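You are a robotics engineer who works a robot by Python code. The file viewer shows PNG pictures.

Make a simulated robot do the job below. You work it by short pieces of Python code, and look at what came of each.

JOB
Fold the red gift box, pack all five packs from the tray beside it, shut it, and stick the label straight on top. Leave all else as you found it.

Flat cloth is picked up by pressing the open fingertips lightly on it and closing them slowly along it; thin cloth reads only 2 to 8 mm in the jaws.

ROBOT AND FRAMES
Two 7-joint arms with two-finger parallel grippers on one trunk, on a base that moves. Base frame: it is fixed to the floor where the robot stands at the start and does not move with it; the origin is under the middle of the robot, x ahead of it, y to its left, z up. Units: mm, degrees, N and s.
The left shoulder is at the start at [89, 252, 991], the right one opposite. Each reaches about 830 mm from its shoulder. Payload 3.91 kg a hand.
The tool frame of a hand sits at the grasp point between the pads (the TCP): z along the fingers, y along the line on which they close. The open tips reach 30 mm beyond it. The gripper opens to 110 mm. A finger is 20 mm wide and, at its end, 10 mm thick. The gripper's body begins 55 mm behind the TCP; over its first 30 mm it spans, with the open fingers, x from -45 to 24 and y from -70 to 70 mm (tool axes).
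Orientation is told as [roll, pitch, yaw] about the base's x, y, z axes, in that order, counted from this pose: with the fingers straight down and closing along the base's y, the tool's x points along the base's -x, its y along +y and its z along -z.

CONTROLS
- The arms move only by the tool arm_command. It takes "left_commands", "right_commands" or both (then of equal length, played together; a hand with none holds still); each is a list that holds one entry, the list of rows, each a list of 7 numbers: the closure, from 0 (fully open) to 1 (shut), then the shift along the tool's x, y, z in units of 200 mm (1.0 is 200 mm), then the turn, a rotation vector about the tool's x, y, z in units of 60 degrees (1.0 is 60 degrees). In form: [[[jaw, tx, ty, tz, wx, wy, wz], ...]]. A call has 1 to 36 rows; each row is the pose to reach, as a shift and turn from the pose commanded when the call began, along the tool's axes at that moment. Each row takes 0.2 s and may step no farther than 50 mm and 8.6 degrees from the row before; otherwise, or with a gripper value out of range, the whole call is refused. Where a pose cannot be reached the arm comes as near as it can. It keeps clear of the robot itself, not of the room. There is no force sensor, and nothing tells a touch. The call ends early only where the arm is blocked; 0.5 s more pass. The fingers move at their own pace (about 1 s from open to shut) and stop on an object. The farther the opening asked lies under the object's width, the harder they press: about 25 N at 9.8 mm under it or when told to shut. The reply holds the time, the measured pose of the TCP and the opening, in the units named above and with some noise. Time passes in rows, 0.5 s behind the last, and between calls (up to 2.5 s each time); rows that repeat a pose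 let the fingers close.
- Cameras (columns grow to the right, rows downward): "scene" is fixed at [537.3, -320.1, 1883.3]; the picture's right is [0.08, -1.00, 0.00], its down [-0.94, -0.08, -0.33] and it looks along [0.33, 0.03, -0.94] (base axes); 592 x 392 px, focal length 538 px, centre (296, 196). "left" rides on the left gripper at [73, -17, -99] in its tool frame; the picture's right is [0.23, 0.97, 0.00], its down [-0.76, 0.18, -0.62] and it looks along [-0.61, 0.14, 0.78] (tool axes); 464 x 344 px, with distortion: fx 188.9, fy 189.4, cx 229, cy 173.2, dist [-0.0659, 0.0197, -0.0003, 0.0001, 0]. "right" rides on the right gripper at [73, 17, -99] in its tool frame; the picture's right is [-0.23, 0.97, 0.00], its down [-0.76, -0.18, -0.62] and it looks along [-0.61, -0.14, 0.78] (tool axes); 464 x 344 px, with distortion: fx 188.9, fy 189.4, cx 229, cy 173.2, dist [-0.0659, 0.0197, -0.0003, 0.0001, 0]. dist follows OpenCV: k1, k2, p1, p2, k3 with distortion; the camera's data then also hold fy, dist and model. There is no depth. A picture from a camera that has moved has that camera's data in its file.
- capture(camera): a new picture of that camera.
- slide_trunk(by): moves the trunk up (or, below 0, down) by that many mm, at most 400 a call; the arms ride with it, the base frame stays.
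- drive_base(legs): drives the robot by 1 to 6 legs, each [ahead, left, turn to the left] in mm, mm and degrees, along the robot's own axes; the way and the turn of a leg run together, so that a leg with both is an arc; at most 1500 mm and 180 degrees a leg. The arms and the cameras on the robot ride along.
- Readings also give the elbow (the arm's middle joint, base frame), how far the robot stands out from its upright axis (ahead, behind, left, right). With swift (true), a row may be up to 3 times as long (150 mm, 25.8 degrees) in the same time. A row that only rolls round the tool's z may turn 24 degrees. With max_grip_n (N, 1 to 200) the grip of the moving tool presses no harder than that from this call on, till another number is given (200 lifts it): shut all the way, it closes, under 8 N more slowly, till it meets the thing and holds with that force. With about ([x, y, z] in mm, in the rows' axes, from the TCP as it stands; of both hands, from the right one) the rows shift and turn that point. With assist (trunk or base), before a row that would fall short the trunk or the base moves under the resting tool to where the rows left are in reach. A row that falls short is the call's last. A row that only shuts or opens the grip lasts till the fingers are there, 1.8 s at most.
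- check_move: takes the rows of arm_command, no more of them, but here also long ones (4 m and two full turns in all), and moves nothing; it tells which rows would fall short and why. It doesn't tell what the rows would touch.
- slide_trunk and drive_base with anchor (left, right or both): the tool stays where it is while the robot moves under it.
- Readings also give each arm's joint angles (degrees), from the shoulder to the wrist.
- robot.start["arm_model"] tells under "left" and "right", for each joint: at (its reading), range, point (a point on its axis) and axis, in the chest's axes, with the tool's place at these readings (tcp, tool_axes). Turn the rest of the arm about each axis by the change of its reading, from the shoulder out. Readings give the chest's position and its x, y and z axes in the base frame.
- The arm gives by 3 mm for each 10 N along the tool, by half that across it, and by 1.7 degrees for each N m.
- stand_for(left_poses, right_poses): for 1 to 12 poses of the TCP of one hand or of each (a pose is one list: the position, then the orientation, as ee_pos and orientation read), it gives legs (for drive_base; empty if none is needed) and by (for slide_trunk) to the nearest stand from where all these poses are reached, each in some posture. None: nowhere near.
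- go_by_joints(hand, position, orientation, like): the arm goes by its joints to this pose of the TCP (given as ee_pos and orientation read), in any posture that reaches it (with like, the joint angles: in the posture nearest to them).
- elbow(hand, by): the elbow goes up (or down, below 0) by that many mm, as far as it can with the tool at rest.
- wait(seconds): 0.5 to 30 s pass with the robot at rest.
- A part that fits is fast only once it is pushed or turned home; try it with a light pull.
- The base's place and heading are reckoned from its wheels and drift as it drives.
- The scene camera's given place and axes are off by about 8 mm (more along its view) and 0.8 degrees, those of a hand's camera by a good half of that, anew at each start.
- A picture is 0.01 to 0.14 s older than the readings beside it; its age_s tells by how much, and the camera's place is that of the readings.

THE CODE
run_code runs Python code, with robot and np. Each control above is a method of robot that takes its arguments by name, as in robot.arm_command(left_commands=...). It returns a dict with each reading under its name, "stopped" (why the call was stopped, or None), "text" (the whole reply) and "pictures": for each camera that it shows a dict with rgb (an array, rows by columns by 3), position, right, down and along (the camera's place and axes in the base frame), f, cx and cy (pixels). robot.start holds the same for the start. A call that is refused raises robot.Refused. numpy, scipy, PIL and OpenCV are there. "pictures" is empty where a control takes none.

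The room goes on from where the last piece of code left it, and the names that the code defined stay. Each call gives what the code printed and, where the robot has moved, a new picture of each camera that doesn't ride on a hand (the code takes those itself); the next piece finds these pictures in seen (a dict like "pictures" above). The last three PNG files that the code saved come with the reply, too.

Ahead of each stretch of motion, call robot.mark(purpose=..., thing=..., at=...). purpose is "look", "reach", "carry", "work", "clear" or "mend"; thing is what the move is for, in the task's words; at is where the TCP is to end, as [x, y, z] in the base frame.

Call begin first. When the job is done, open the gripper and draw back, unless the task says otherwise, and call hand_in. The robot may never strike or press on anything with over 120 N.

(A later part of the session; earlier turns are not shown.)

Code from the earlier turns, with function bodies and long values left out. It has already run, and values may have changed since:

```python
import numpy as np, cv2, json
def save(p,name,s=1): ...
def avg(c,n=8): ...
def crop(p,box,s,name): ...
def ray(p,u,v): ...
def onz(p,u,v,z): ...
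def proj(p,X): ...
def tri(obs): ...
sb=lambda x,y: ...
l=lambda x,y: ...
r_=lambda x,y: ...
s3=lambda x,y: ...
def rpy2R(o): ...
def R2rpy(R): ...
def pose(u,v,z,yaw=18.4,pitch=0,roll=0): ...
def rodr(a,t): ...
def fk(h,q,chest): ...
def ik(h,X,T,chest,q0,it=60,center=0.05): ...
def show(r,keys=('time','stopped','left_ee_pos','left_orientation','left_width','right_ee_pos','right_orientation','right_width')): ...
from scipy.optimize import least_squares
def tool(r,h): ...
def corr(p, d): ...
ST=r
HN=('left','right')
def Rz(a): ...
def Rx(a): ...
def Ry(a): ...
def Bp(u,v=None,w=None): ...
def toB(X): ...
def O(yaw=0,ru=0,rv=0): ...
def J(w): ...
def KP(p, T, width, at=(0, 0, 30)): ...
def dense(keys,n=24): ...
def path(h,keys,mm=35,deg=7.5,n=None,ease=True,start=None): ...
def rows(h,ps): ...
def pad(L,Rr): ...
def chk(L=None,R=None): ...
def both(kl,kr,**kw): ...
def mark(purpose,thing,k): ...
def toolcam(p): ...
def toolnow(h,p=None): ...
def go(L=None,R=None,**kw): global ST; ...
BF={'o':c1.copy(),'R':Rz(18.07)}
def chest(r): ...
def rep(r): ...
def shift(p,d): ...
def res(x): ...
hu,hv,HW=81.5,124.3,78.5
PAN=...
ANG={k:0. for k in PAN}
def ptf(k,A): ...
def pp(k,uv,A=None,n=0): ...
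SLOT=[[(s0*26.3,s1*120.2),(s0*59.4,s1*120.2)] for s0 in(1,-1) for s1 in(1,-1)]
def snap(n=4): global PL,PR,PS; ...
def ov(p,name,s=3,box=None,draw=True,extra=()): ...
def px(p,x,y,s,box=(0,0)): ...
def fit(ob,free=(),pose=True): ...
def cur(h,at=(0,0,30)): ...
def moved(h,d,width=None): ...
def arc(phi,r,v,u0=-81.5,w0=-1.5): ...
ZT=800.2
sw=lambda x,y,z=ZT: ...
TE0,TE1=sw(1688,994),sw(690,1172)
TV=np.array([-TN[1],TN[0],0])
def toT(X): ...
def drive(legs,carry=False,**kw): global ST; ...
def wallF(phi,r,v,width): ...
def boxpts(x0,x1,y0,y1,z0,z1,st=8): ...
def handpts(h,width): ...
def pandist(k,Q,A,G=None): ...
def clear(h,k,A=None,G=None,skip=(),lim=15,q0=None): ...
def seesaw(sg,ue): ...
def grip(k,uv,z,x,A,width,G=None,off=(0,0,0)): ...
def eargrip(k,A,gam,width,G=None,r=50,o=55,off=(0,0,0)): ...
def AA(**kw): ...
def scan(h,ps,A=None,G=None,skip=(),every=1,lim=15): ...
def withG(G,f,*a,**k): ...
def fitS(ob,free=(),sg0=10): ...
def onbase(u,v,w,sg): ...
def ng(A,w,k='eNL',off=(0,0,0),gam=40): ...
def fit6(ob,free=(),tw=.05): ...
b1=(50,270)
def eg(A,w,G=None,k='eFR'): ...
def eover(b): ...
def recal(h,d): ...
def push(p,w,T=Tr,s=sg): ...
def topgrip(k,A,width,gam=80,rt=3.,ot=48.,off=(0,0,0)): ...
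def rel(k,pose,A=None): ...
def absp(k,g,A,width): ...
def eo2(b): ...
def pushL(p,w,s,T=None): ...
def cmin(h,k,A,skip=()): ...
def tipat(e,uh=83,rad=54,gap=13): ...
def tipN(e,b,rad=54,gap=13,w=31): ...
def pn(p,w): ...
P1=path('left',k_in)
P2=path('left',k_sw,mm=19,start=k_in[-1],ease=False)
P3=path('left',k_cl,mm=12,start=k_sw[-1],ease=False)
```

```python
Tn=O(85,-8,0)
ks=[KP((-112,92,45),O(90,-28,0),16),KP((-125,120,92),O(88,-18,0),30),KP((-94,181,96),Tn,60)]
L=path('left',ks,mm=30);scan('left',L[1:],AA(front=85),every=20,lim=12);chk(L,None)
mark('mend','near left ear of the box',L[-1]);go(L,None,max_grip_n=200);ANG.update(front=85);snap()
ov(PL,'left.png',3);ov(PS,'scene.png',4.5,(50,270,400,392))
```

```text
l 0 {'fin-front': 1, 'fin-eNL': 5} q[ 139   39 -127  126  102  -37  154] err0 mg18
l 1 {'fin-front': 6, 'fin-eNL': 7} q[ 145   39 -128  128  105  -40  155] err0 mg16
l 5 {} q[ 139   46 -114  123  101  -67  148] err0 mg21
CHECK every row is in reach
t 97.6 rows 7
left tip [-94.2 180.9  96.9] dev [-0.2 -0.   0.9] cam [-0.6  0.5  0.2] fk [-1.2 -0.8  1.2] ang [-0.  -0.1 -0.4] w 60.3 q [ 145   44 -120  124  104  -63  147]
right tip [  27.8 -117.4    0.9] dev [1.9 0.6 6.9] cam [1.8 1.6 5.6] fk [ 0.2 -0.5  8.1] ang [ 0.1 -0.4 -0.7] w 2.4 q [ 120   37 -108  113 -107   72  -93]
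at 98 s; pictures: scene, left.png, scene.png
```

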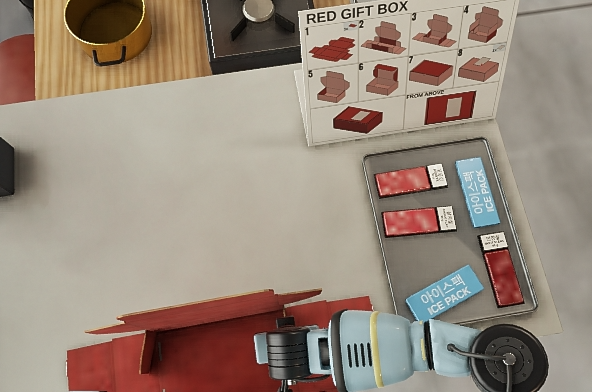

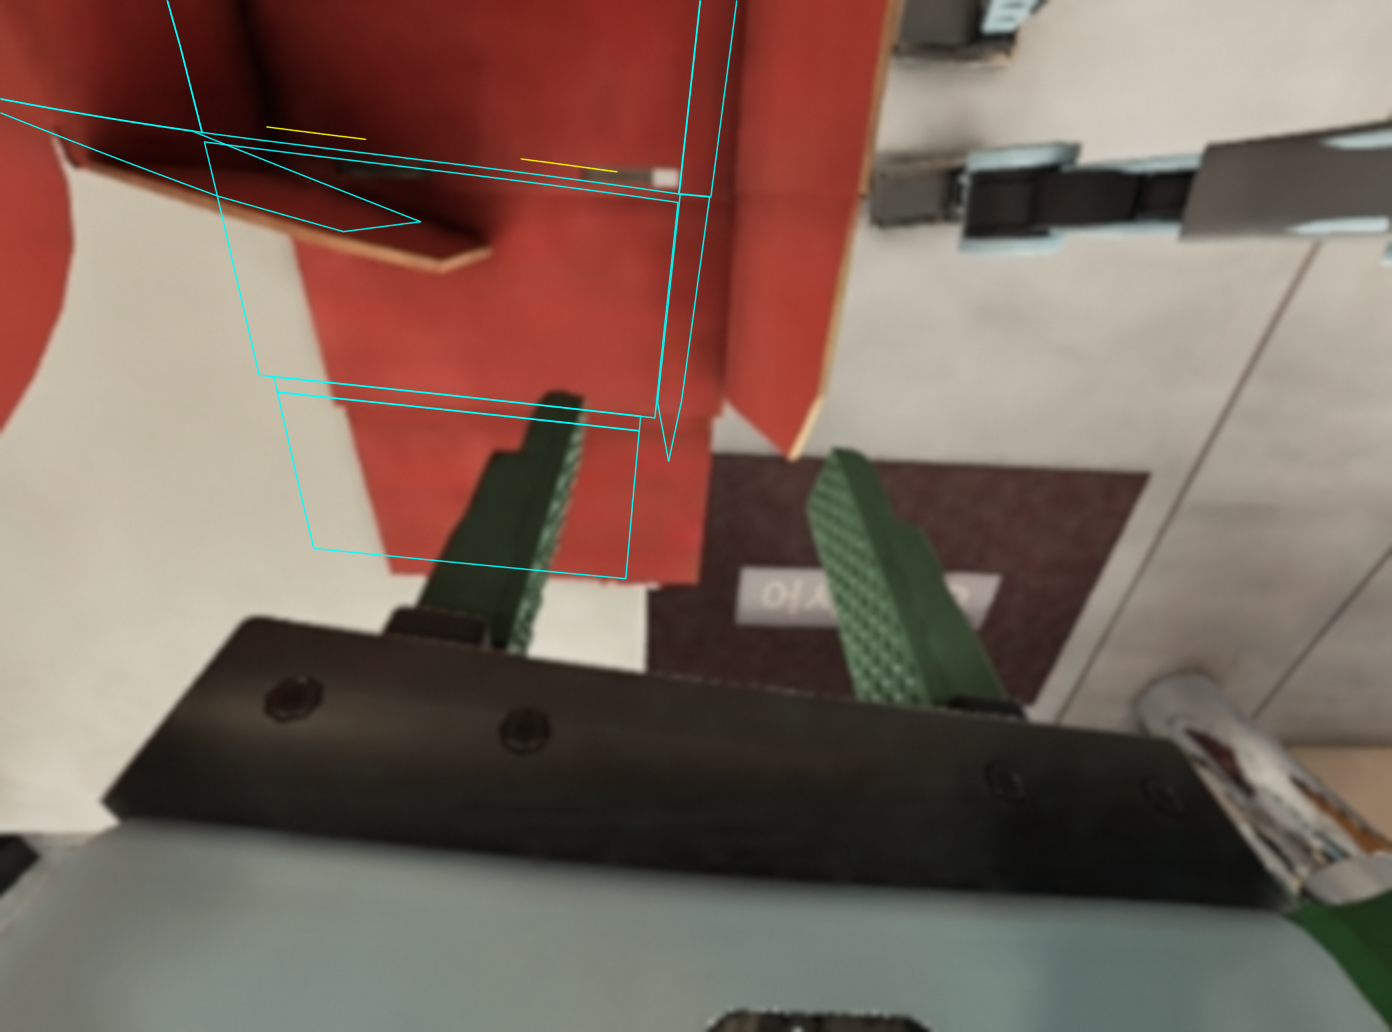

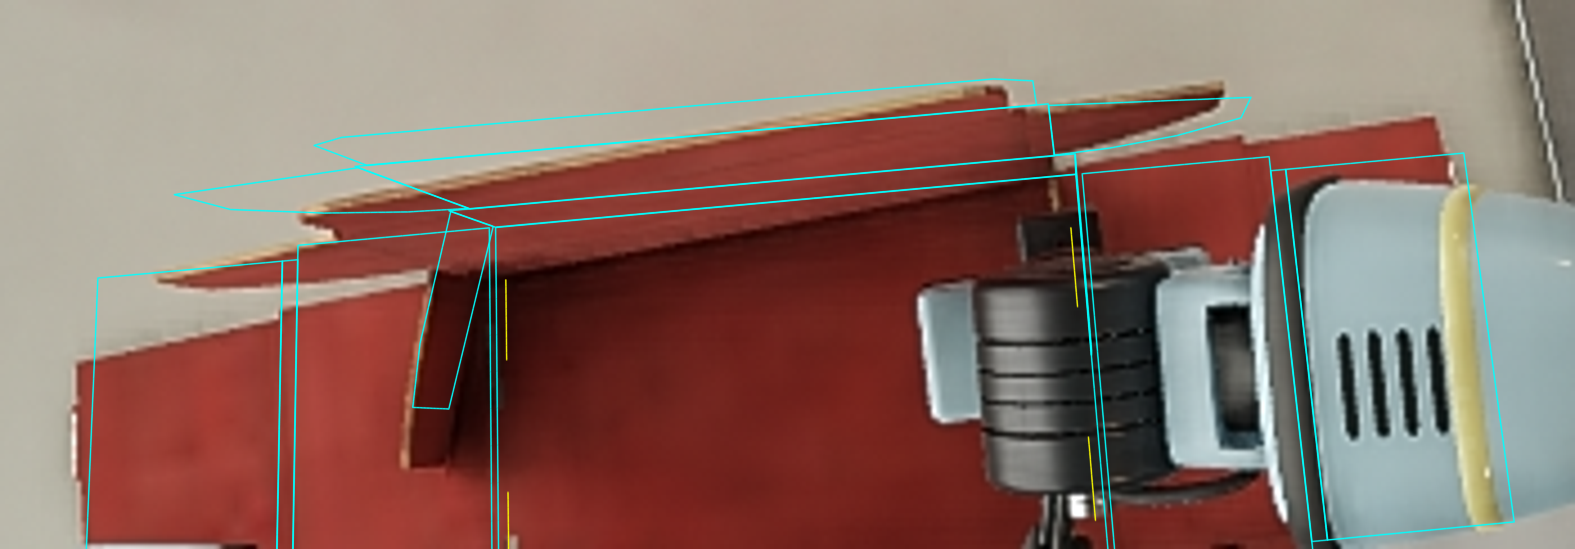

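```python
ANG.update(front=70)
fit([('iwL',(75.5,292),px(PS,77,362,4.5,b1)),('iwR',(75.5,-292),px(PS,1435,117,4.5,b1)),('wL',(288,186.7),px(PS,157,280,4.5,b1)),('wR',(288,-186.7),px(PS,1222,87,4.5,b1)),('eFL',(142.5,199.6),px(PS,407,467,4.5,b1)),('eFL',(86,199.6),px(PS,446,466,4.5,b1)),
('base',(-26.3,120.2),px(PL,582,176,3)),('base',(-59.4,120.2),px(PL,678,178,3)),('front',(-160,hv),px(PL,858,193,3)),('eNL',(-143,199.6),px(PL,790,459,3)),('eNL',(-155,175.5),px(PL,818,399,3)),('swL',(hu,208),px(PL,334,404,3)),('swL',(-hu,208),px(PL,722,415,3)),('iwL',(75.5,292),px(PL,391,575,3)),('iwL',(-75.5,292),px(PL,698,583,3)),('eFL',(155,175.5),px(PL,440,264,3)),('eFL',(142.5,199.6),px(PL,490,248,3))],['front','back','eFL','eNL'])
print('edge',toB(TE1+290*TV),toB(TE1-290*TV),'seen edge',toB(onz(PL,647/3,620/3,ZT)),toB(onz(PL,652/3,178/3,ZT)));print([ (h,toB(tool(ST,h)[0])) for h in HN])
ov(PL,'left.png',2.5);ov(PR,'right.png',2.5)
```

```text
moved [-10.9   4.3   0. ] turn 4.94 o [ 560.  -188.6  803.2] yaw 14.43 {'front': np.float64(74.8), 'back': np.float64(92.3), 'eFL': np.float64(76.7), 'eNL': np.float64(-0.6)} res [ -1.5   1.4  -0.7   1.3  -3.4   1.9  -0.9   2.    0.1   1.4  -0.6   0.6  -0.   -1.4  -0.2  -0.7  -0.1   1.   -0.1  -0.5  -0.   -0.6   0.1   0.9   0.2   0.8
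   0.2  -1.1   0.   -1.2 -39.  -11.8 -17.5   0.7]
edge [-44.4 287.   -3. ] [ -49.9 -293.    -3. ] seen edge [-51.1 322.   -3. ] [-51.  121.6  -3. ]
[('left', array([-67.4, 187.4, 126.6])), ('right', array([  22.7, -124.3,   30.4]))]
at 98 s; pictures: left.png, right.png
```

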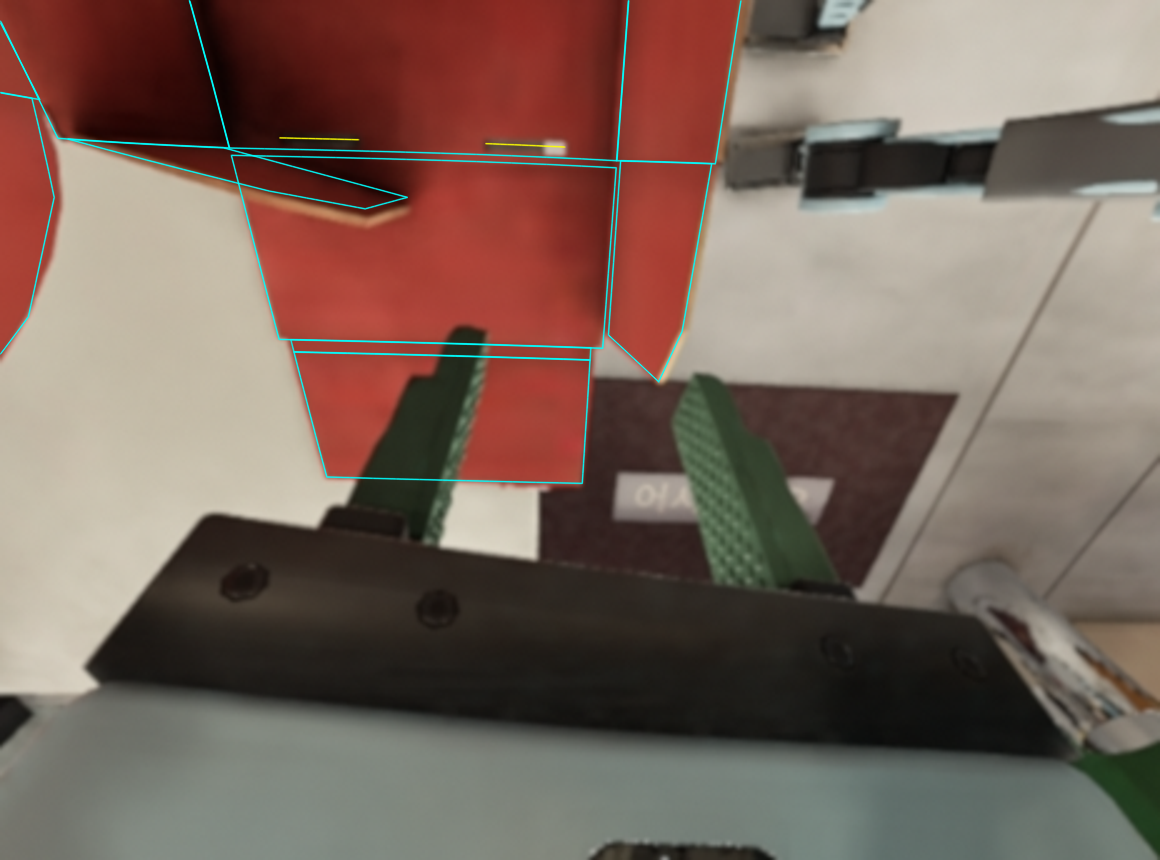

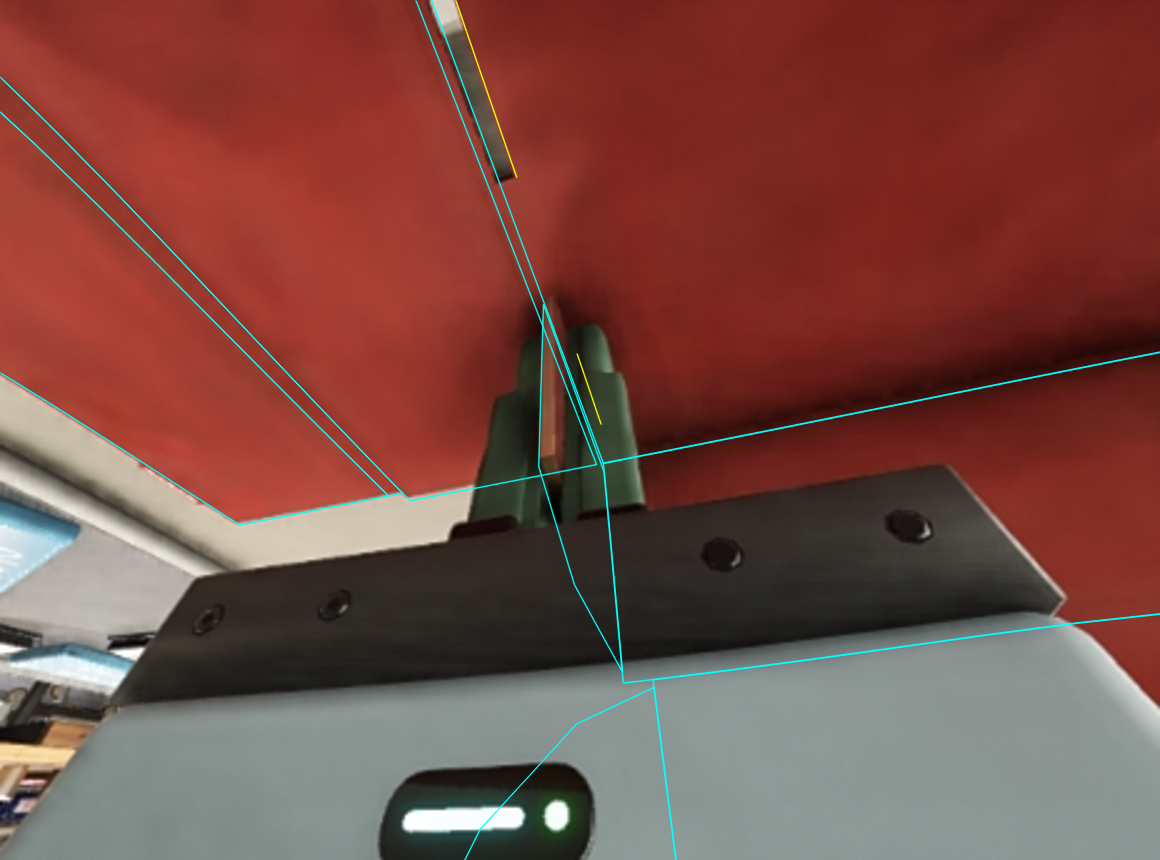

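```python
ANG.update(front=75,eNL=0,eFL=76,back=91.5)
def vg(k,A,w,off=(0,0,0),gam=84): return eargrip(k,A,gam,w,None,r=52,o=59,off=off)
A1=AA(front=78)
k_in=[vg('eNL',A1,44,(0,0,-58)),vg('eNL',A1,30,(0,0,-20)),vg('eNL',A1,12)]
P1=path('left',k_in,mm=25)+[vg('eNL',A1,0)]
es=list(np.linspace(0,132,18)[1:]);As=[AA(front=78+min(e,60)/10,eNL=e) for e in es]
P2=[vg('eNL',a,0) for a in As]
kup=vg('eNL',AA(front=80,eNL=124),30,(0,0,-12))
scan('left',P1,every=9,lim=10);scan('left',P2,As,skip=['eNL'],every=8,lim=12)
print(clear('left',kup,AA(front=80,eNL=112),skip=['eNL']));chk(P1+P2,None)
```

```text
l 0 {} q[ 145   45 -121  127   99  -62  153] err0 mg17
l 4 {'fin-eNL': 6} q[  70   42  -51  136   56 -105  158] err0 mg8
l 5 {'fin-eNL': 1} q[  68   42  -51  135   54 -104  157] err0 mg9
l 6 {'fin-eNL': 0} q[  68   42  -51  135   54 -104  157] err0 mg9
l 0 {} q[  75   44  -58  133   59 -100  151] err0 mg11
l 8 {} q[113  36 -95 113  83 -82  94] err0 mg31
l 16 {} q[ 118   22 -102  110   84  -83   42] err0 mg32
{}
CHECK every row is in reach
at 98 s; pictures: scene
```

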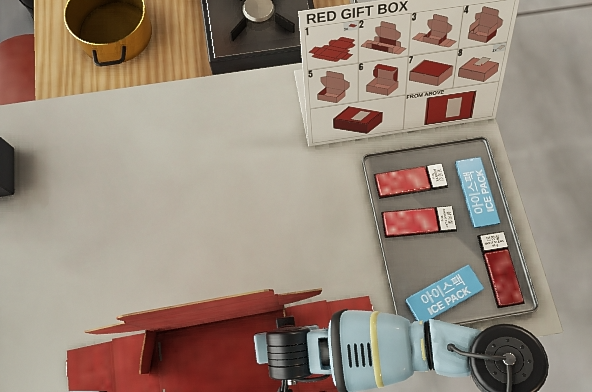

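```python
mark('reach','near left ear of the box',P1[-1]);go(P1)
A2=AA(front=82,eNL=122)
P3=path('left',[vg('eNL',A2,26,(0,0,-6)),vg('eNL',AA(front=80,eNL=108),30,(0,0,-72)),KP((-45,190,110),O(-5,-18,0),50)],start=P2[-1],mm=28)
mark('work','near left ear of the box',P2[-1]);go(P2+P3);ANG.update(eNL=76);snap()
ov(PL,'left.png',3);ov(PS,'scene.png',4.5,(50,270,400,392))
```

```text
t 101.3 rows 7
left tip [-89.5 178.4  20.5] dev [-1.9 -1.7 -0.9] cam [-0.4 -2.7 -1.6] fk [ 0.2 -1.8 -0.9] ang [-0.1 -0.  -0.4] w 2.4 q [ 86  49 -71 136  60 -91 165]
right tip [  28.1 -124.4    0.9] dev [1.9 0.5 6.9] cam [-0.1  0.3  5. ] fk [1.  0.1 7.5] ang [-0.  -0.4 -0.6] w 2.6 q [ 120   37 -108  113 -107   73  -93]
t 107.1 rows 26
left tip [-43.6 189.1 111. ] dev [ 1.6 -0.8  1. ] cam [ 1.8 -1.   0.6] fk [ 1.3 -1.4  1.7] ang [-0.2  0.2 -0.4] w 49.8 q [ 99  51 -65 119  93 -88  56]
right tip [  26.7 -123.6    1. ] dev [0.6 1.4 7. ] cam [-0.1  0.9  4.9] fk [1.1 0.8 8. ] ang [-0.  -0.4 -0.6] w 2.6 q [ 119   37 -108  113 -107   73  -93]
at 107 s; pictures: scene, left.png, scene.png
```

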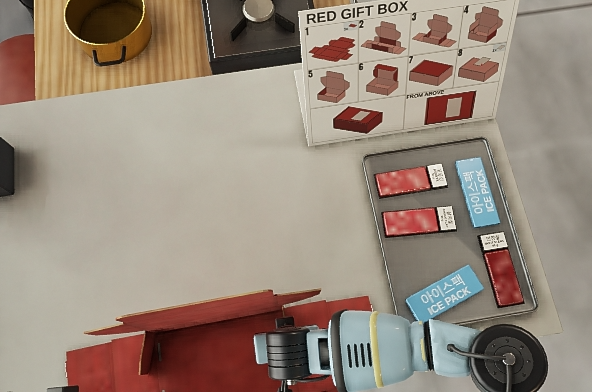

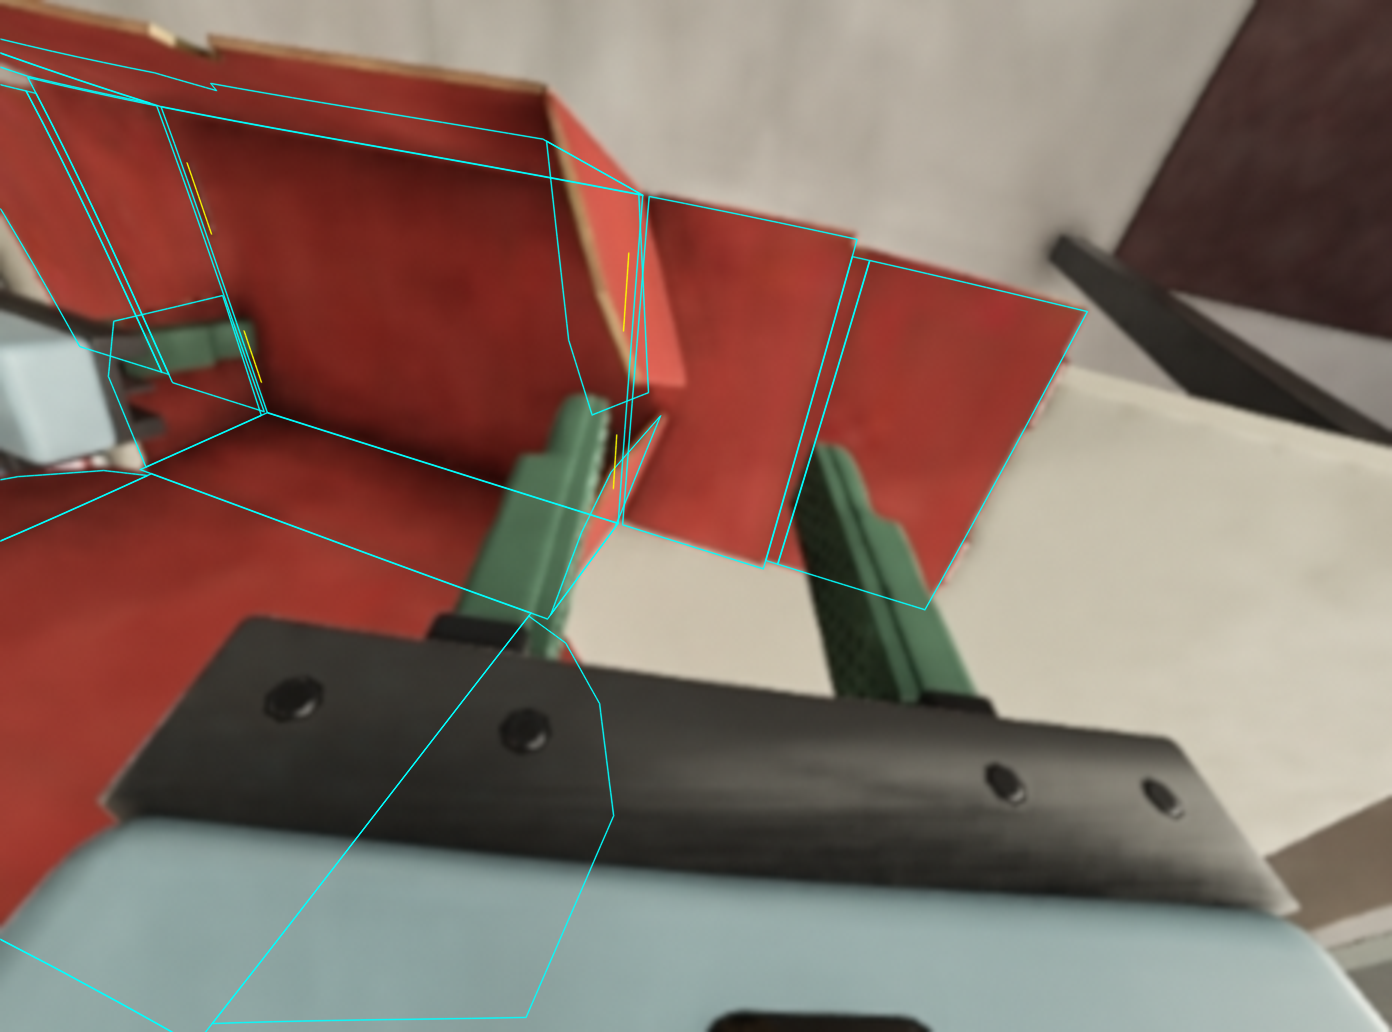

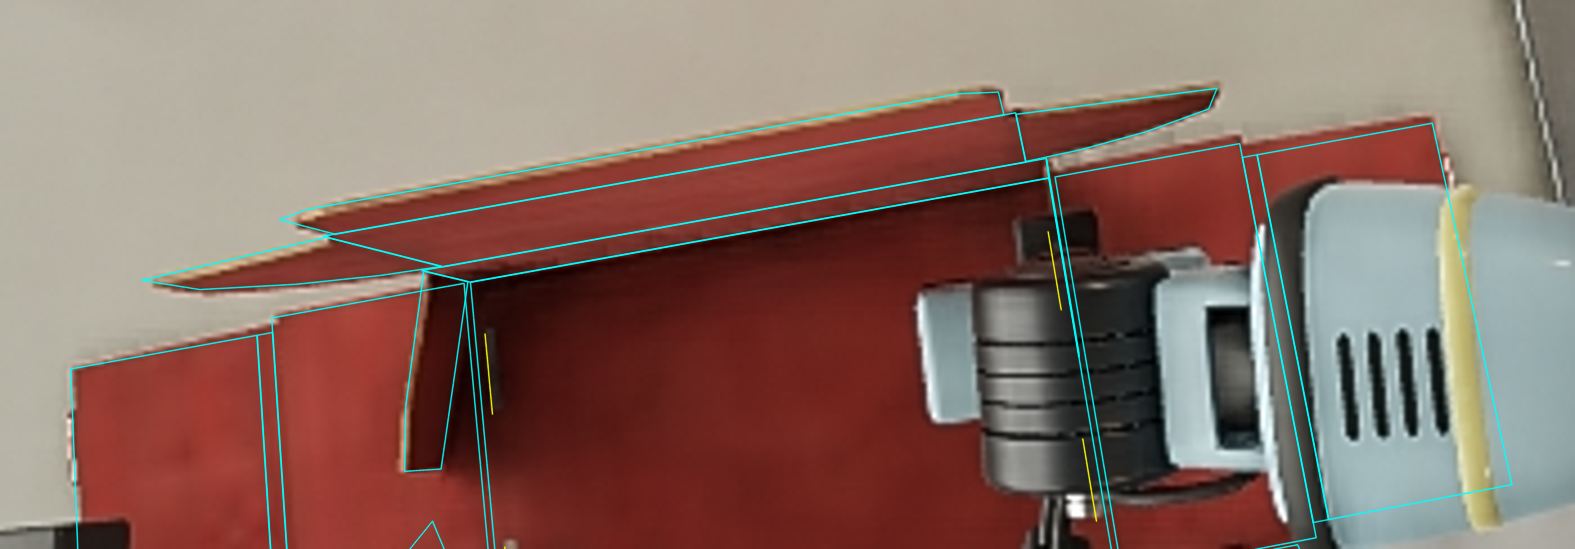

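```python
fit([('front',(-160,hv),px(PL,546,93,3)),('front',(-160,11),px(PL,211,42,3)),('eNL',(-86,199.6),px(PL,685,386,3)),('eNL',(-143,199.6),px(PL,628,383,3)),('eNL',(-155,175.5),px(PL,596,296,3)),('swL',(-hu,208),px(PL,857,234,3)),('swL',(hu,208),px(PL,764,568,3)),('iwL',(75.5,292),px(PL,926,609,3)),('iwL',(-75.5,292),px(PL,1087,310,3)),('eFL',(86,199.6),px(PL,666,413,3)),('iwR',(75.5,-292),px(PS,1433,118,4.5,b1)),('iwL',(75.5,292),px(PS,75,366,4.5,b1))],['front','eNL','eFL'])
print('seen edge',toB(onz(PL,1070/3,367/3,ZT)),toB(onz(PL,1385/3,446/3,ZT)),toB(onz(PL,1385/3,460/3,ZT)))
for k,uv in(('eNL',(-86,199.6)),('eNL',(-143,199.6)),('eNL',(-155,175.5)),('eFL',(86,199.6))): print(k,pp(k,uv))
```

```text
moved [ 0.1 -0.1  0. ] turn 0.2 o [ 560.1 -188.8  803.2] yaw 14.63 {'front': np.float64(67.4), 'eNL': np.float64(64.1), 'eFL': np.float64(74.1)} res [ 0.2 -0.2 -1.4 -0.1 -2.4  0.3  0.8  0.5  0.4  0.1 -0.3  0.9 -0.2 -0.2 -0.2 -0.3  0.1 -0.7 -0.5  1.4 -0.4  0.5 -1.1  1.1]
seen edge [-53.6 298.3  -3. ] [-52.9 406.1  -3. ] [-48.3 409.8  -3. ]
eNL [-20.7 157.2  30.1]
eNL [-42.5 157.2  82.8]
eNL [-67.2 146.6  85.5]
eFL [  9.  144.9   2.6]
at 107 s; pictures: none, as the robot has not moved
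```

```python
Tb=O(0,0,-22)
ks=[KP((-34,150,112),O(0,-4,-18),56),KP((-30,138,80),Tb,56),KP((-22,138,24),Tb,56)]
kp=[KP((-20,138,13),Tb,56),KP((11,138,8.7),Tb,56)]
P1=path('left',ks,mm=30);P2=path('left',kp,mm=10,start=ks[-1],ease=False)
scan('left',P1,every=3,lim=10)
print(clear('left',kp[0],lim=12));print(clear('left',kp[1],AA(front=84),lim=12));print(clear('left',KP((11,125.8,8.7),Tb,3),AA(front=84,back=84,eNL=90,eFL=90),lim=12))
chk(P1+P2,None)
```

```text
l 0 {} q[105  51 -72 122  91 -85  60] err0 mg22
l 3 {} q[120  42 -90 130  74 -84  84] err0 mg14
l 4 {'fin-eNL': 10} q[120  38 -95 130  67 -84  89] err0 mg14
l 5 {'fin-eNL': 7} q[118  37 -98 129  62 -84  91] err0 mg15
l 6 {'fin-eNL': 6} q[ 114   36 -100  127   58  -82   91] err0 mg17
l 7 {'fin-eNL': 6} q[ 112   36 -100  126   55  -82   91] err0 mg18
{'fin-base': 9, 'fin-eNL': 6, 'fin-swL': 9, 'body-eNL': 0}
{'fin-table': 8, 'fin-base': 5, 'fin-eNL': 6, 'fin-swL': 5, 'body-eNL': 1}
{'fin-table': 8, 'fin-base': 5, 'fin-eNL': 0, 'fin-eFL': 0, 'fin-swL': 5, 'body-eNL': 0}
CHECK every row is in reach
at 107 s; pictures: scene
```

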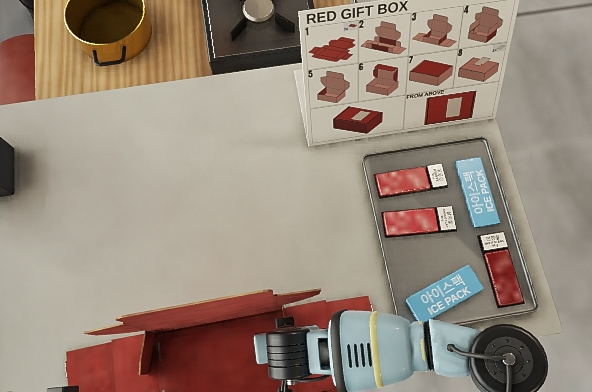

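```python
import inspect
snap()
print(ANG)
print(BF)
ov(PL,'a.png',2); ov(PR,'b.png',2); ov(PS,'c.png',2)
```

```text
{'base': 0.0, 'front': np.float64(67.44242598774309), 'back': 91.5, 'lid': 0, 'tuck': 0.0, 'eNL': np.float64(64.12941493493575), 'eFL': np.float64(74.1184259235013), 'swL': 0.0, 'stL': 0.0, 'iwL': 0.0, 'wL': 0.0, 'eNR': 0.0, 'eFR': 90, 'swR': 0.0, 'stR': 0.0, 'iwR': 0.0, 'wR': 0.0}
{'o': array([ 560.1, -188.8,  803.2]), 'R': array([[ 1. , -0.3,  0. ],
       [ 0.3,  1. ,  0. ],
       [ 0. ,  0. ,  1. ]])}
at 107 s; pictures: a.png, b.png, c.png
```

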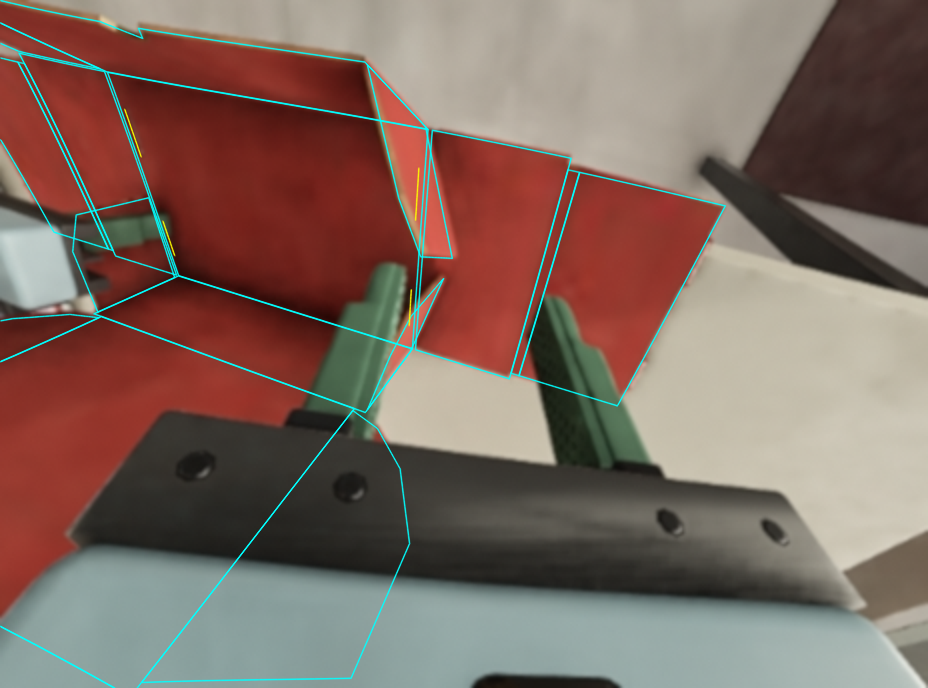

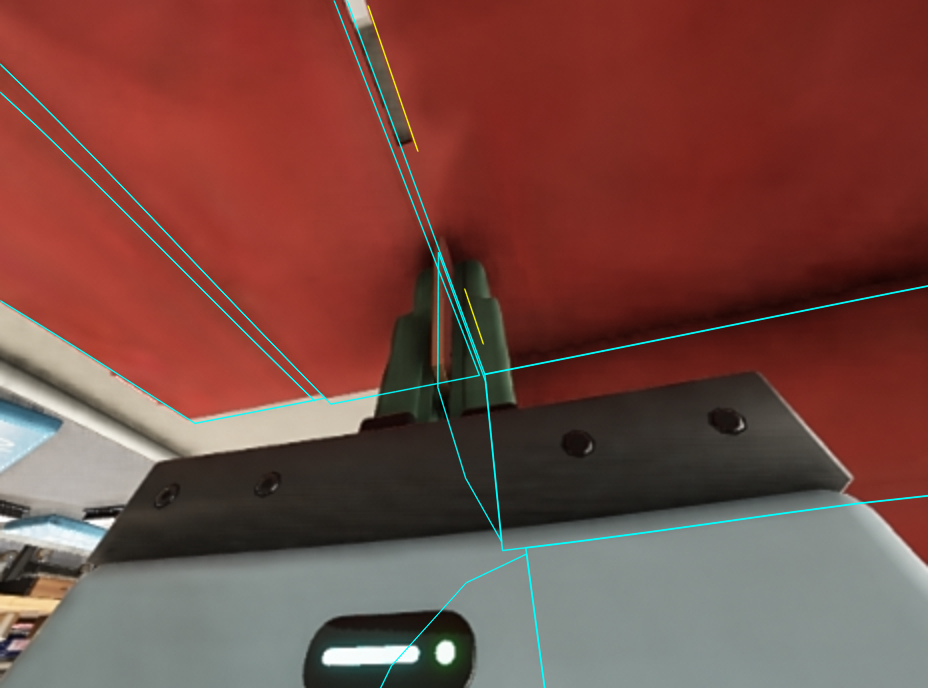

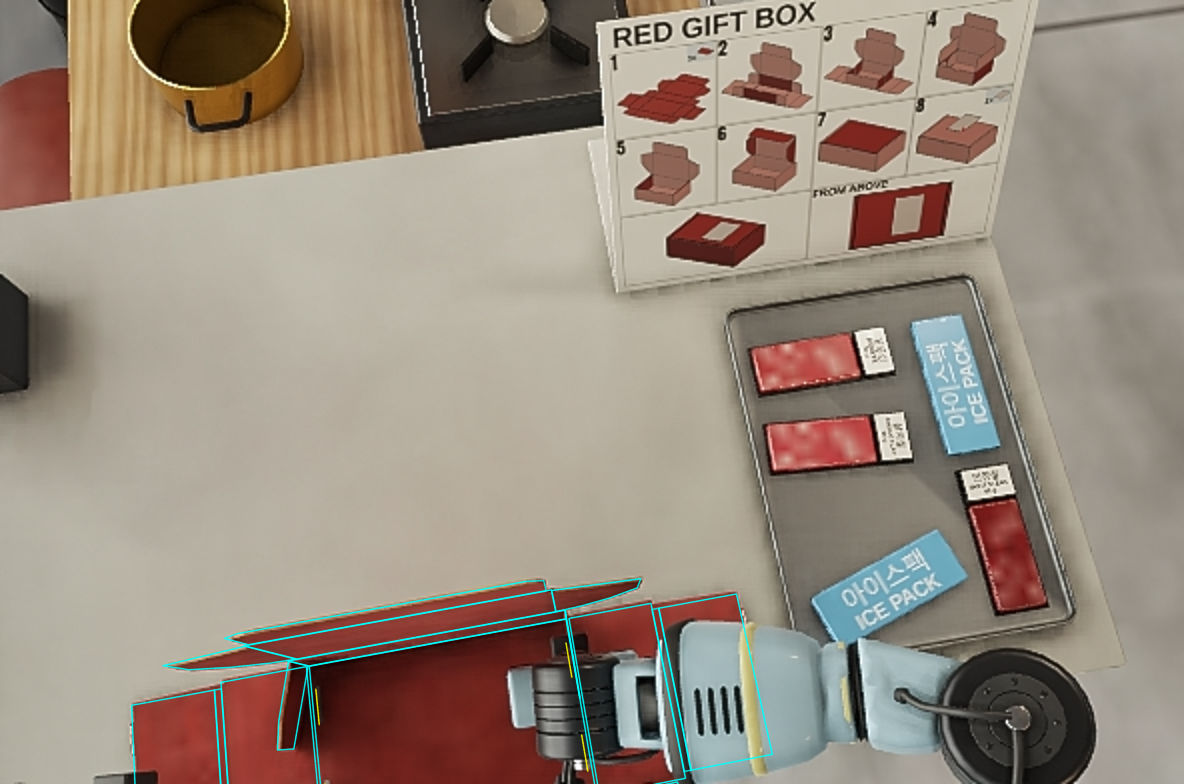

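```python
for k,v in PAN.items(): print(k,v)
print(hu,hv,SLOT)
print('P1',[toB(k[0]+30*k[1][:,2]).round(1) for k in P1]);print('P2',[toB(k[0]+30*k[1][:,2]).round(1) for k in P2])
print(cur('left'),cur('right'))
print(ST['text'])
```

```text
base (None, None, None, [(-81.5, -124.3), (81.5, -124.3), (81.5, 124.3), (-81.5, 124.3)])
front ('base', (-81.5, 0), (0, 1), [(-81.5, -124.3), (-160, -124.3), (-160, -11), (-150, 0), (-160, 11), (-160, 124.3), (-81.5, 124.3)])
back ('base', (81.5, 0), (0, -1), [(81.5, -124.3), (161, -124.3), (161, 124.3), (81.5, 124.3)])
lid ('back', (161, 0), (0, -1), [(161, -116), (319, -116), (319, 116), (161, 116)])
tuck ('lid', (319, 0), (0, -1), [(319, -112), (377, -112), (389, -100), (389, 100), (377, 112), (319, 112)])
eNL ('front', (0, 124.3), (1, 0), [(-86, 124.3), (-86, 199.6), (-143, 199.6), (-155, 175.5), (-158, 124.3)])
eFL ('back', (0, 124.3), (1, 0), [(86, 124.3), (86, 199.6), (142.5, 199.6), (155, 175.5), (158, 124.3)])
swL ('base', (0, 127), (1, 0), [(-81.5, 127), (-81.5, 208), (81.5, 208), (81.5, 127)])
stL ('swL', (0, 208), (1, 0), [(-75.5, 208), (-75.5, 214.5), (75.5, 214.5), (75.5, 208)])
iwL ('stL', (0, 214.5), (1, 0), [(-75.5, 214.5), (-75.5, 292), (75.5, 292), (75.5, 214.5)])
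wL ('lid', (0, 116), (1, 0), [(163, 116), (170, 138), (192, 164), (230.5, 186.7), (288, 186.7), (315, 116)])
eNR ('front', (0, -124.3), (-1, 0), [(-86, -124.3), (-86, -199.6), (-143, -199.6), (-155, -175.5), (-158, -124.3)])
eFR ('back', (0, -124.3), (-1, 0), [(86, -124.3), (86, -199.6), (142.5, -199.6), (155, -175.5), (158, -124.3)])
swR ('base', (0, -127), (-1, 0), [(-81.5, -127), (-81.5, -208), (81.5, -208), (81.5, -127)])
stR ('swR', (0, -208), (-1, 0), [(-75.5, -208), (-75.5, -214.5), (75.5, -214.5), (75.5, -208)])
iwR ('stR', (0, -214.5), (-1, 0), [(-75.5, -214.5), (-75.5, -292), (75.5, -292), (75.5, -214.5)])
wR ('lid', (0, -116), (-1, 0), [(163, -116), (170, -138), (192, -164), (230.5, -186.7), (288, -186.7), (315, -116)])
81.5 124.3 [[(26.3, 120.2), (59.4, 120.2)], [(26.3, -120.2), (59.4, -120.2)], [(-26.3, 120.2), (-59.4, 120.2)], [(-26.3, -120.2), (-59.4, -120.2)]]
P1 [array([-42.8, 184.4, 110. ]), array([-39.8, 172.7, 110.3]), array([-36.8, 161.1, 111. ]), array([-33.9, 149.7, 111.2]), array([-31. , 140.9,  87.8]), array([-27.5, 138. ,  62.7]), array([-23.8, 138. ,  36.9]), array([-22., 138.,  24.])]
P2 [array([-20.5, 138. ,  15.6]), array([-14.2, 138. ,  12.2]), array([ -5.8, 138. ,  11. ]), array([  2.6, 138. ,   9.9]), array([ 11. , 138. ,   8.7])]
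[-44.4 190.3 110. ] [  25.4 -124.9   -6. ]
time: 107.1
left_ee_pos: [468.5, -7.3, 942.7]
left_orientation: [-18.1, -1.4, 9.3]
left_width: 49.8
left_joint angles: [99.4, 50.8, -65.2, 119.3, 92.9, -88.4, 56.4]
left_elbow: [225.6, 246.1, 1051.7]
right_ee_pos: [611.4, -302.8, 833.7]
right_orientation: [0.0, -10.4, 12.2]
right_width: 2.6
right_joint angles: [119.4, 36.6, -107.9, 113.2, -107.3, 72.7, -93.0]
right_elbow: [582.0, -605.8, 1110.4]
left joints allow a turn about the tool's z of: [220.0, -110.0]
trunk travel left (down, up): [-379.0, 136.0]
robot x, y, heading: [111.8, -314.2, 18.8]
stands out: [514.0, 299.0, 566.0, 498.0]
chest position: [156.9, -298.5, 1125.1]
chest axes: [[0.8323, 0.2812, -0.4778], [-0.3202, 0.9473, -0.0002], [0.4526, 0.1532, 0.8785]]
at 107 s; pictures: none, as the robot has not moved
```

```python
mark('reach','left ears of the box',P1[-1])
go(L=P1)
snap()
ov(PL,'a.png',2); ov(PS,'c.png',3,(50,270,420,392))
```

```text
t 109.1 rows 8
left tip [-19.3 136.   23.4] dev [ 2.8 -2.  -0.5] cam [ 2.5 -2.8 -0.7] fk [ 3.  -3.2  0.9] ang [ 0.1  0.2 -0.3] w 55.8 q [ 98  36 -85 126  51 -92  83]
right tip [  26.2 -123.5    1. ] dev [0.6 1.4 7. ] cam [-0.1  0.9  4.9] fk [1.1 0.9 8.2] ang [-0.  -0.4 -0.6] w 2.6 q [ 119   37 -108  113 -107   73  -93]
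at 109 s; pictures: scene, a.png, c.png
```

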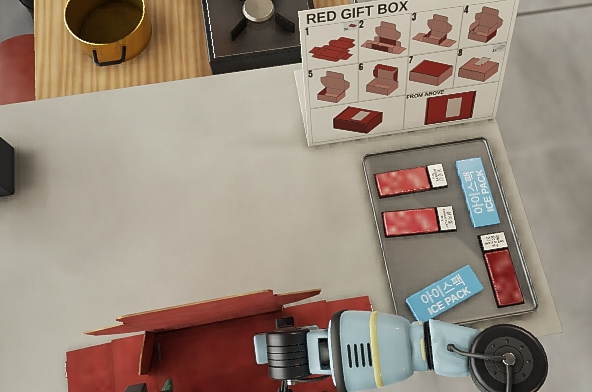

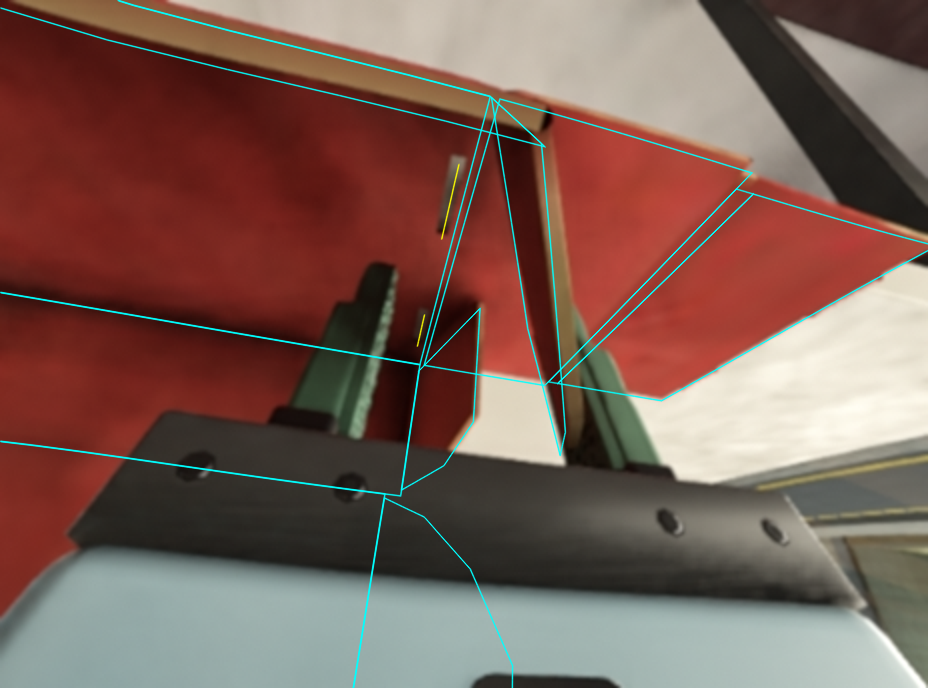

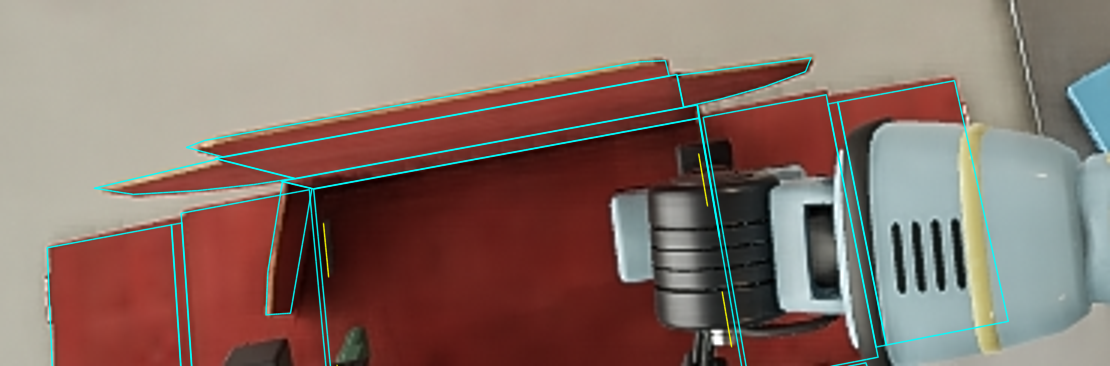

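```python
mark('work','front wall and left ears of the box',P2[-1])
go(L=P2)
snap()
ANG['front']=84
ov(PL,'a.png',2); ov(PL,'b.png',2,draw=False); ov(PS,'c.png',3,(50,270,420,392))
```

```text
t 110.5 rows 5
left tip [ 11.  136.3  10.4] dev [-0.  -1.6  1.7] cam [ 1.2 -2.3  0.2] fk [ 1.2 -2.3  0.5] ang [-0.  -0.1 -0.2] w 55.8 q [ 98  35 -85 119  50 -88  78]
right tip [  26.2 -123.5    1. ] dev [0.6 1.4 7. ] cam [-0.1  0.9  4.9] fk [1.2 0.8 8. ] ang [-0.  -0.4 -0.6] w 2.6 q [ 119   37 -108  113 -107   73  -93]
at 111 s; pictures: scene, a.png, b.png, c.png
```

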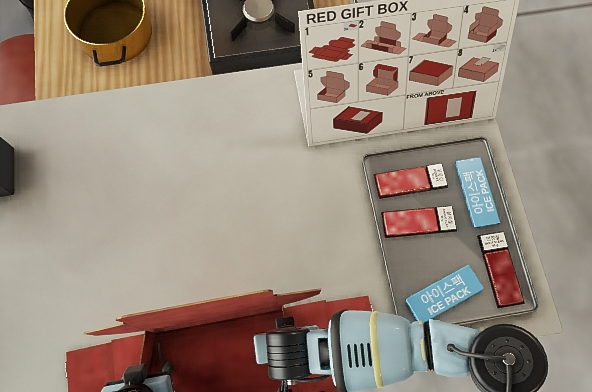

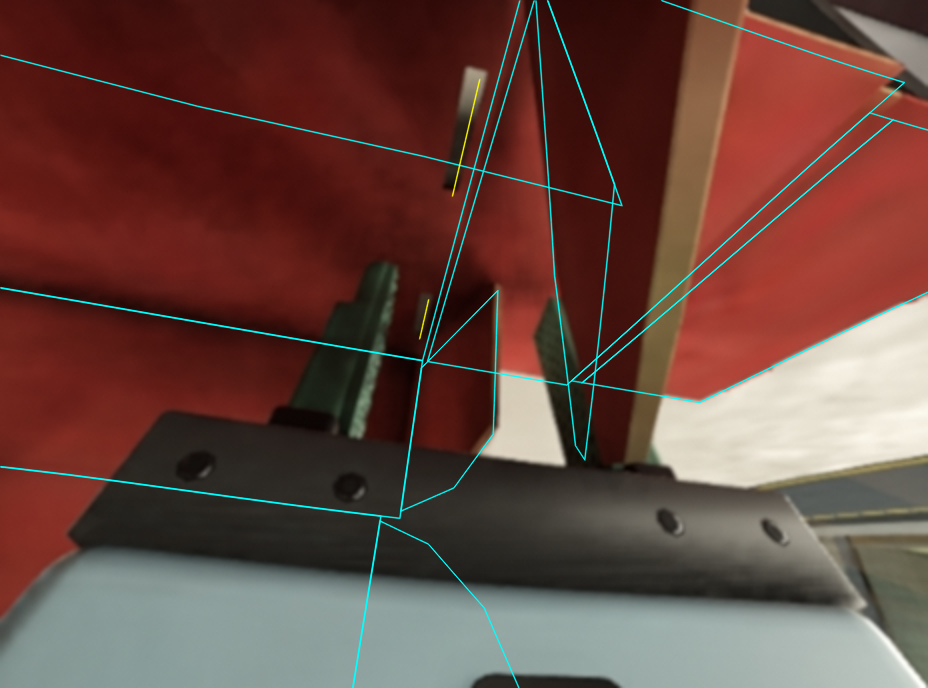

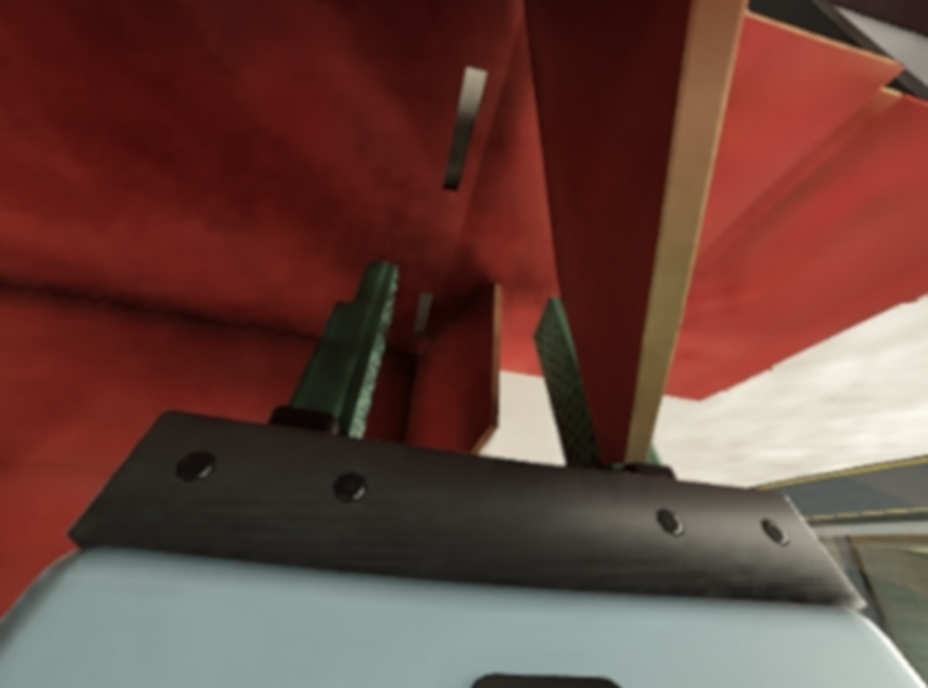

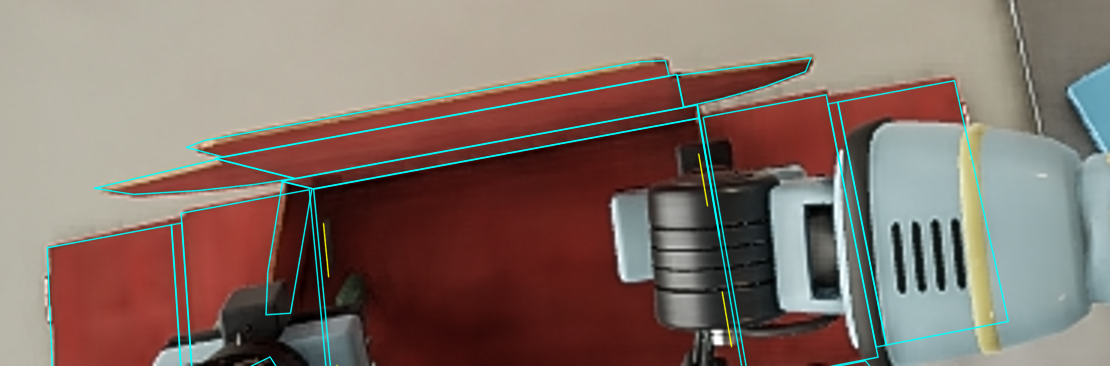

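```python
def ray(q):
    p=q[0];X=onz(p,q[1],q[2],p['position'][2]-100) if False else None
    return None
def linefit(obs,free,A0=None):
    # obs: (panel, uv_a, uv_b, n, px) -> distance in pixels of px from the projected edge
    A0=A0 or ANG
    def res(x):
        A=dict(A0);A.update(zip(free,x));e=[]
        for k,a,b,n,q in obs:
            a=np.array(a,float);b=np.array(b,float)
            X=np.array([Bp(pp(k,a+(b-a)*t,A,n)) for t in np.linspace(0,1,200)]);d=X-q[0]['position'];ok=(d@q[0]['along'])>.45*np.linalg.norm(d,axis=1)
            P=proj(q[0],X[ok]);s=P[1:]-P[:-1];t=np.clip(((np.array(q[1:])-P[:-1])*s).sum(1)/(s*s).sum(1),0,1);dd=np.array(q[1:])-P[:-1]-t[:,None]*s;i=np.argmin(np.linalg.norm(dd,axis=1))
            e.append(np.sign(s[i,0]*dd[i,1]-s[i,1]*dd[i,0])*np.linalg.norm(dd[i]))
        return e
    so=least_squares(res,[A0[k] for k in free],diff_step=1e-3);print(dict(zip(free,so.x.round(1))),'res',so.fun.round(1));return dict(zip(free,so.x))
top=((-158,124.3),(-155,175.5))
for f0 in (67,75,82):
    linefit([('eNL',*top,0,px(PL,693,2,2)),('eNL',*top,0,px(PL,627,460,2)),('eNL',*top,-3,px(PL,745,2,2)),('eNL',*top,-3,px(PL,648,460,2)),('eNL',(-86,124.3),(-86,199.6),0,px(PL,526,20,2)),('eNL',(-86,124.3),(-86,199.6),0,px(PL,550,230,2))],['front','eNL'],AA(front=f0,eNL=62))
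```

```text
{'front': np.float64(78.6), 'eNL': np.float64(62.9)} res [10.9 -2.8 20.4 -2.   6.6  3.8]
{'front': np.float64(78.6), 'eNL': np.float64(62.8)} res [11.1 -2.4 20.3 -1.7  6.6  4. ]
{'front': np.float64(78.6), 'eNL': np.float64(62.9)} res [10.9 -2.6 20.4 -1.9  6.6  3.9]
at 111 s; pictures: none, as the robot has not moved
```

```python
def ray(p,u,v):
    if 'dist' in p:
        K=np.array([[p['f'],0,p['cx']],[0,p['fy'],p['cy']],[0,0,1.]])
        x,y=cv2.undistortPointsIter(np.array([[[u,v]]],float),K,np.array(p['dist'],float),None,None,(3,100,1e-9))[0,0]
    else: x,y=(u-p['cx'])/p['f'],(v-p['cy'])/p['f']
    d=x*np.array(p['right'])+y*np.array(p['down'])+np.array(p['along'])
    return np.array(p['position'],float),d/np.linalg.norm(d)
X=Bp(10,100,0);print(onz(PL,*proj(PL,X)[0],X[2])-X, onz(PS,*proj(PS,X)[0],X[2])-X)
print('cam in box',toB(PL['position']))
# depth of the ear's top edge from its apparent thickness
for (a,b) in (((693,2),(745,10)),((662,230),(697,235)),((627,460),(648,462))):
    o,d1=ray(*px(PL,*a,2));o,d2=ray(*px(PL,*b,2));an=np.arccos(d1@d2);D=3/an
    print(np.degrees(an),D,toB(o+d1*D),toB(o+d2*D))
for n,pt in (('slot',(478,69)),('slot',(452,189)),('sw corner',(898,68)),('iw far corner',(700,400))):
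    print(n,toB(onz(*px(PL,*pt,2),803.2)))
ANG.update(front=76,eNL=63)
ov(PL,'a.png',2)
```

```text
[0. 0. 0.] [ 0. -0.  0.]
cam in box [-100.8  114.8   94.5]
5.03710922407508 34.1242031675041 [-94.9 128.4  63.7] [-95.5 131.   64.9]
4.170466075037572 41.215378676278625 [-80.2 136.3  66. ] [-81.4 138.8  67.2]
2.610972243612903 65.83269468288174 [-48.3 151.2  78.6] [-50.  153.7  79. ]
slot [-61.3 119.4   0. ]
slot [-28.7 119.8   0. ]
sw corner [-83.1 203.9   0. ]
iw far corner [ 72.9 290.4   0. ]
at 111 s; pictures: a.png
```

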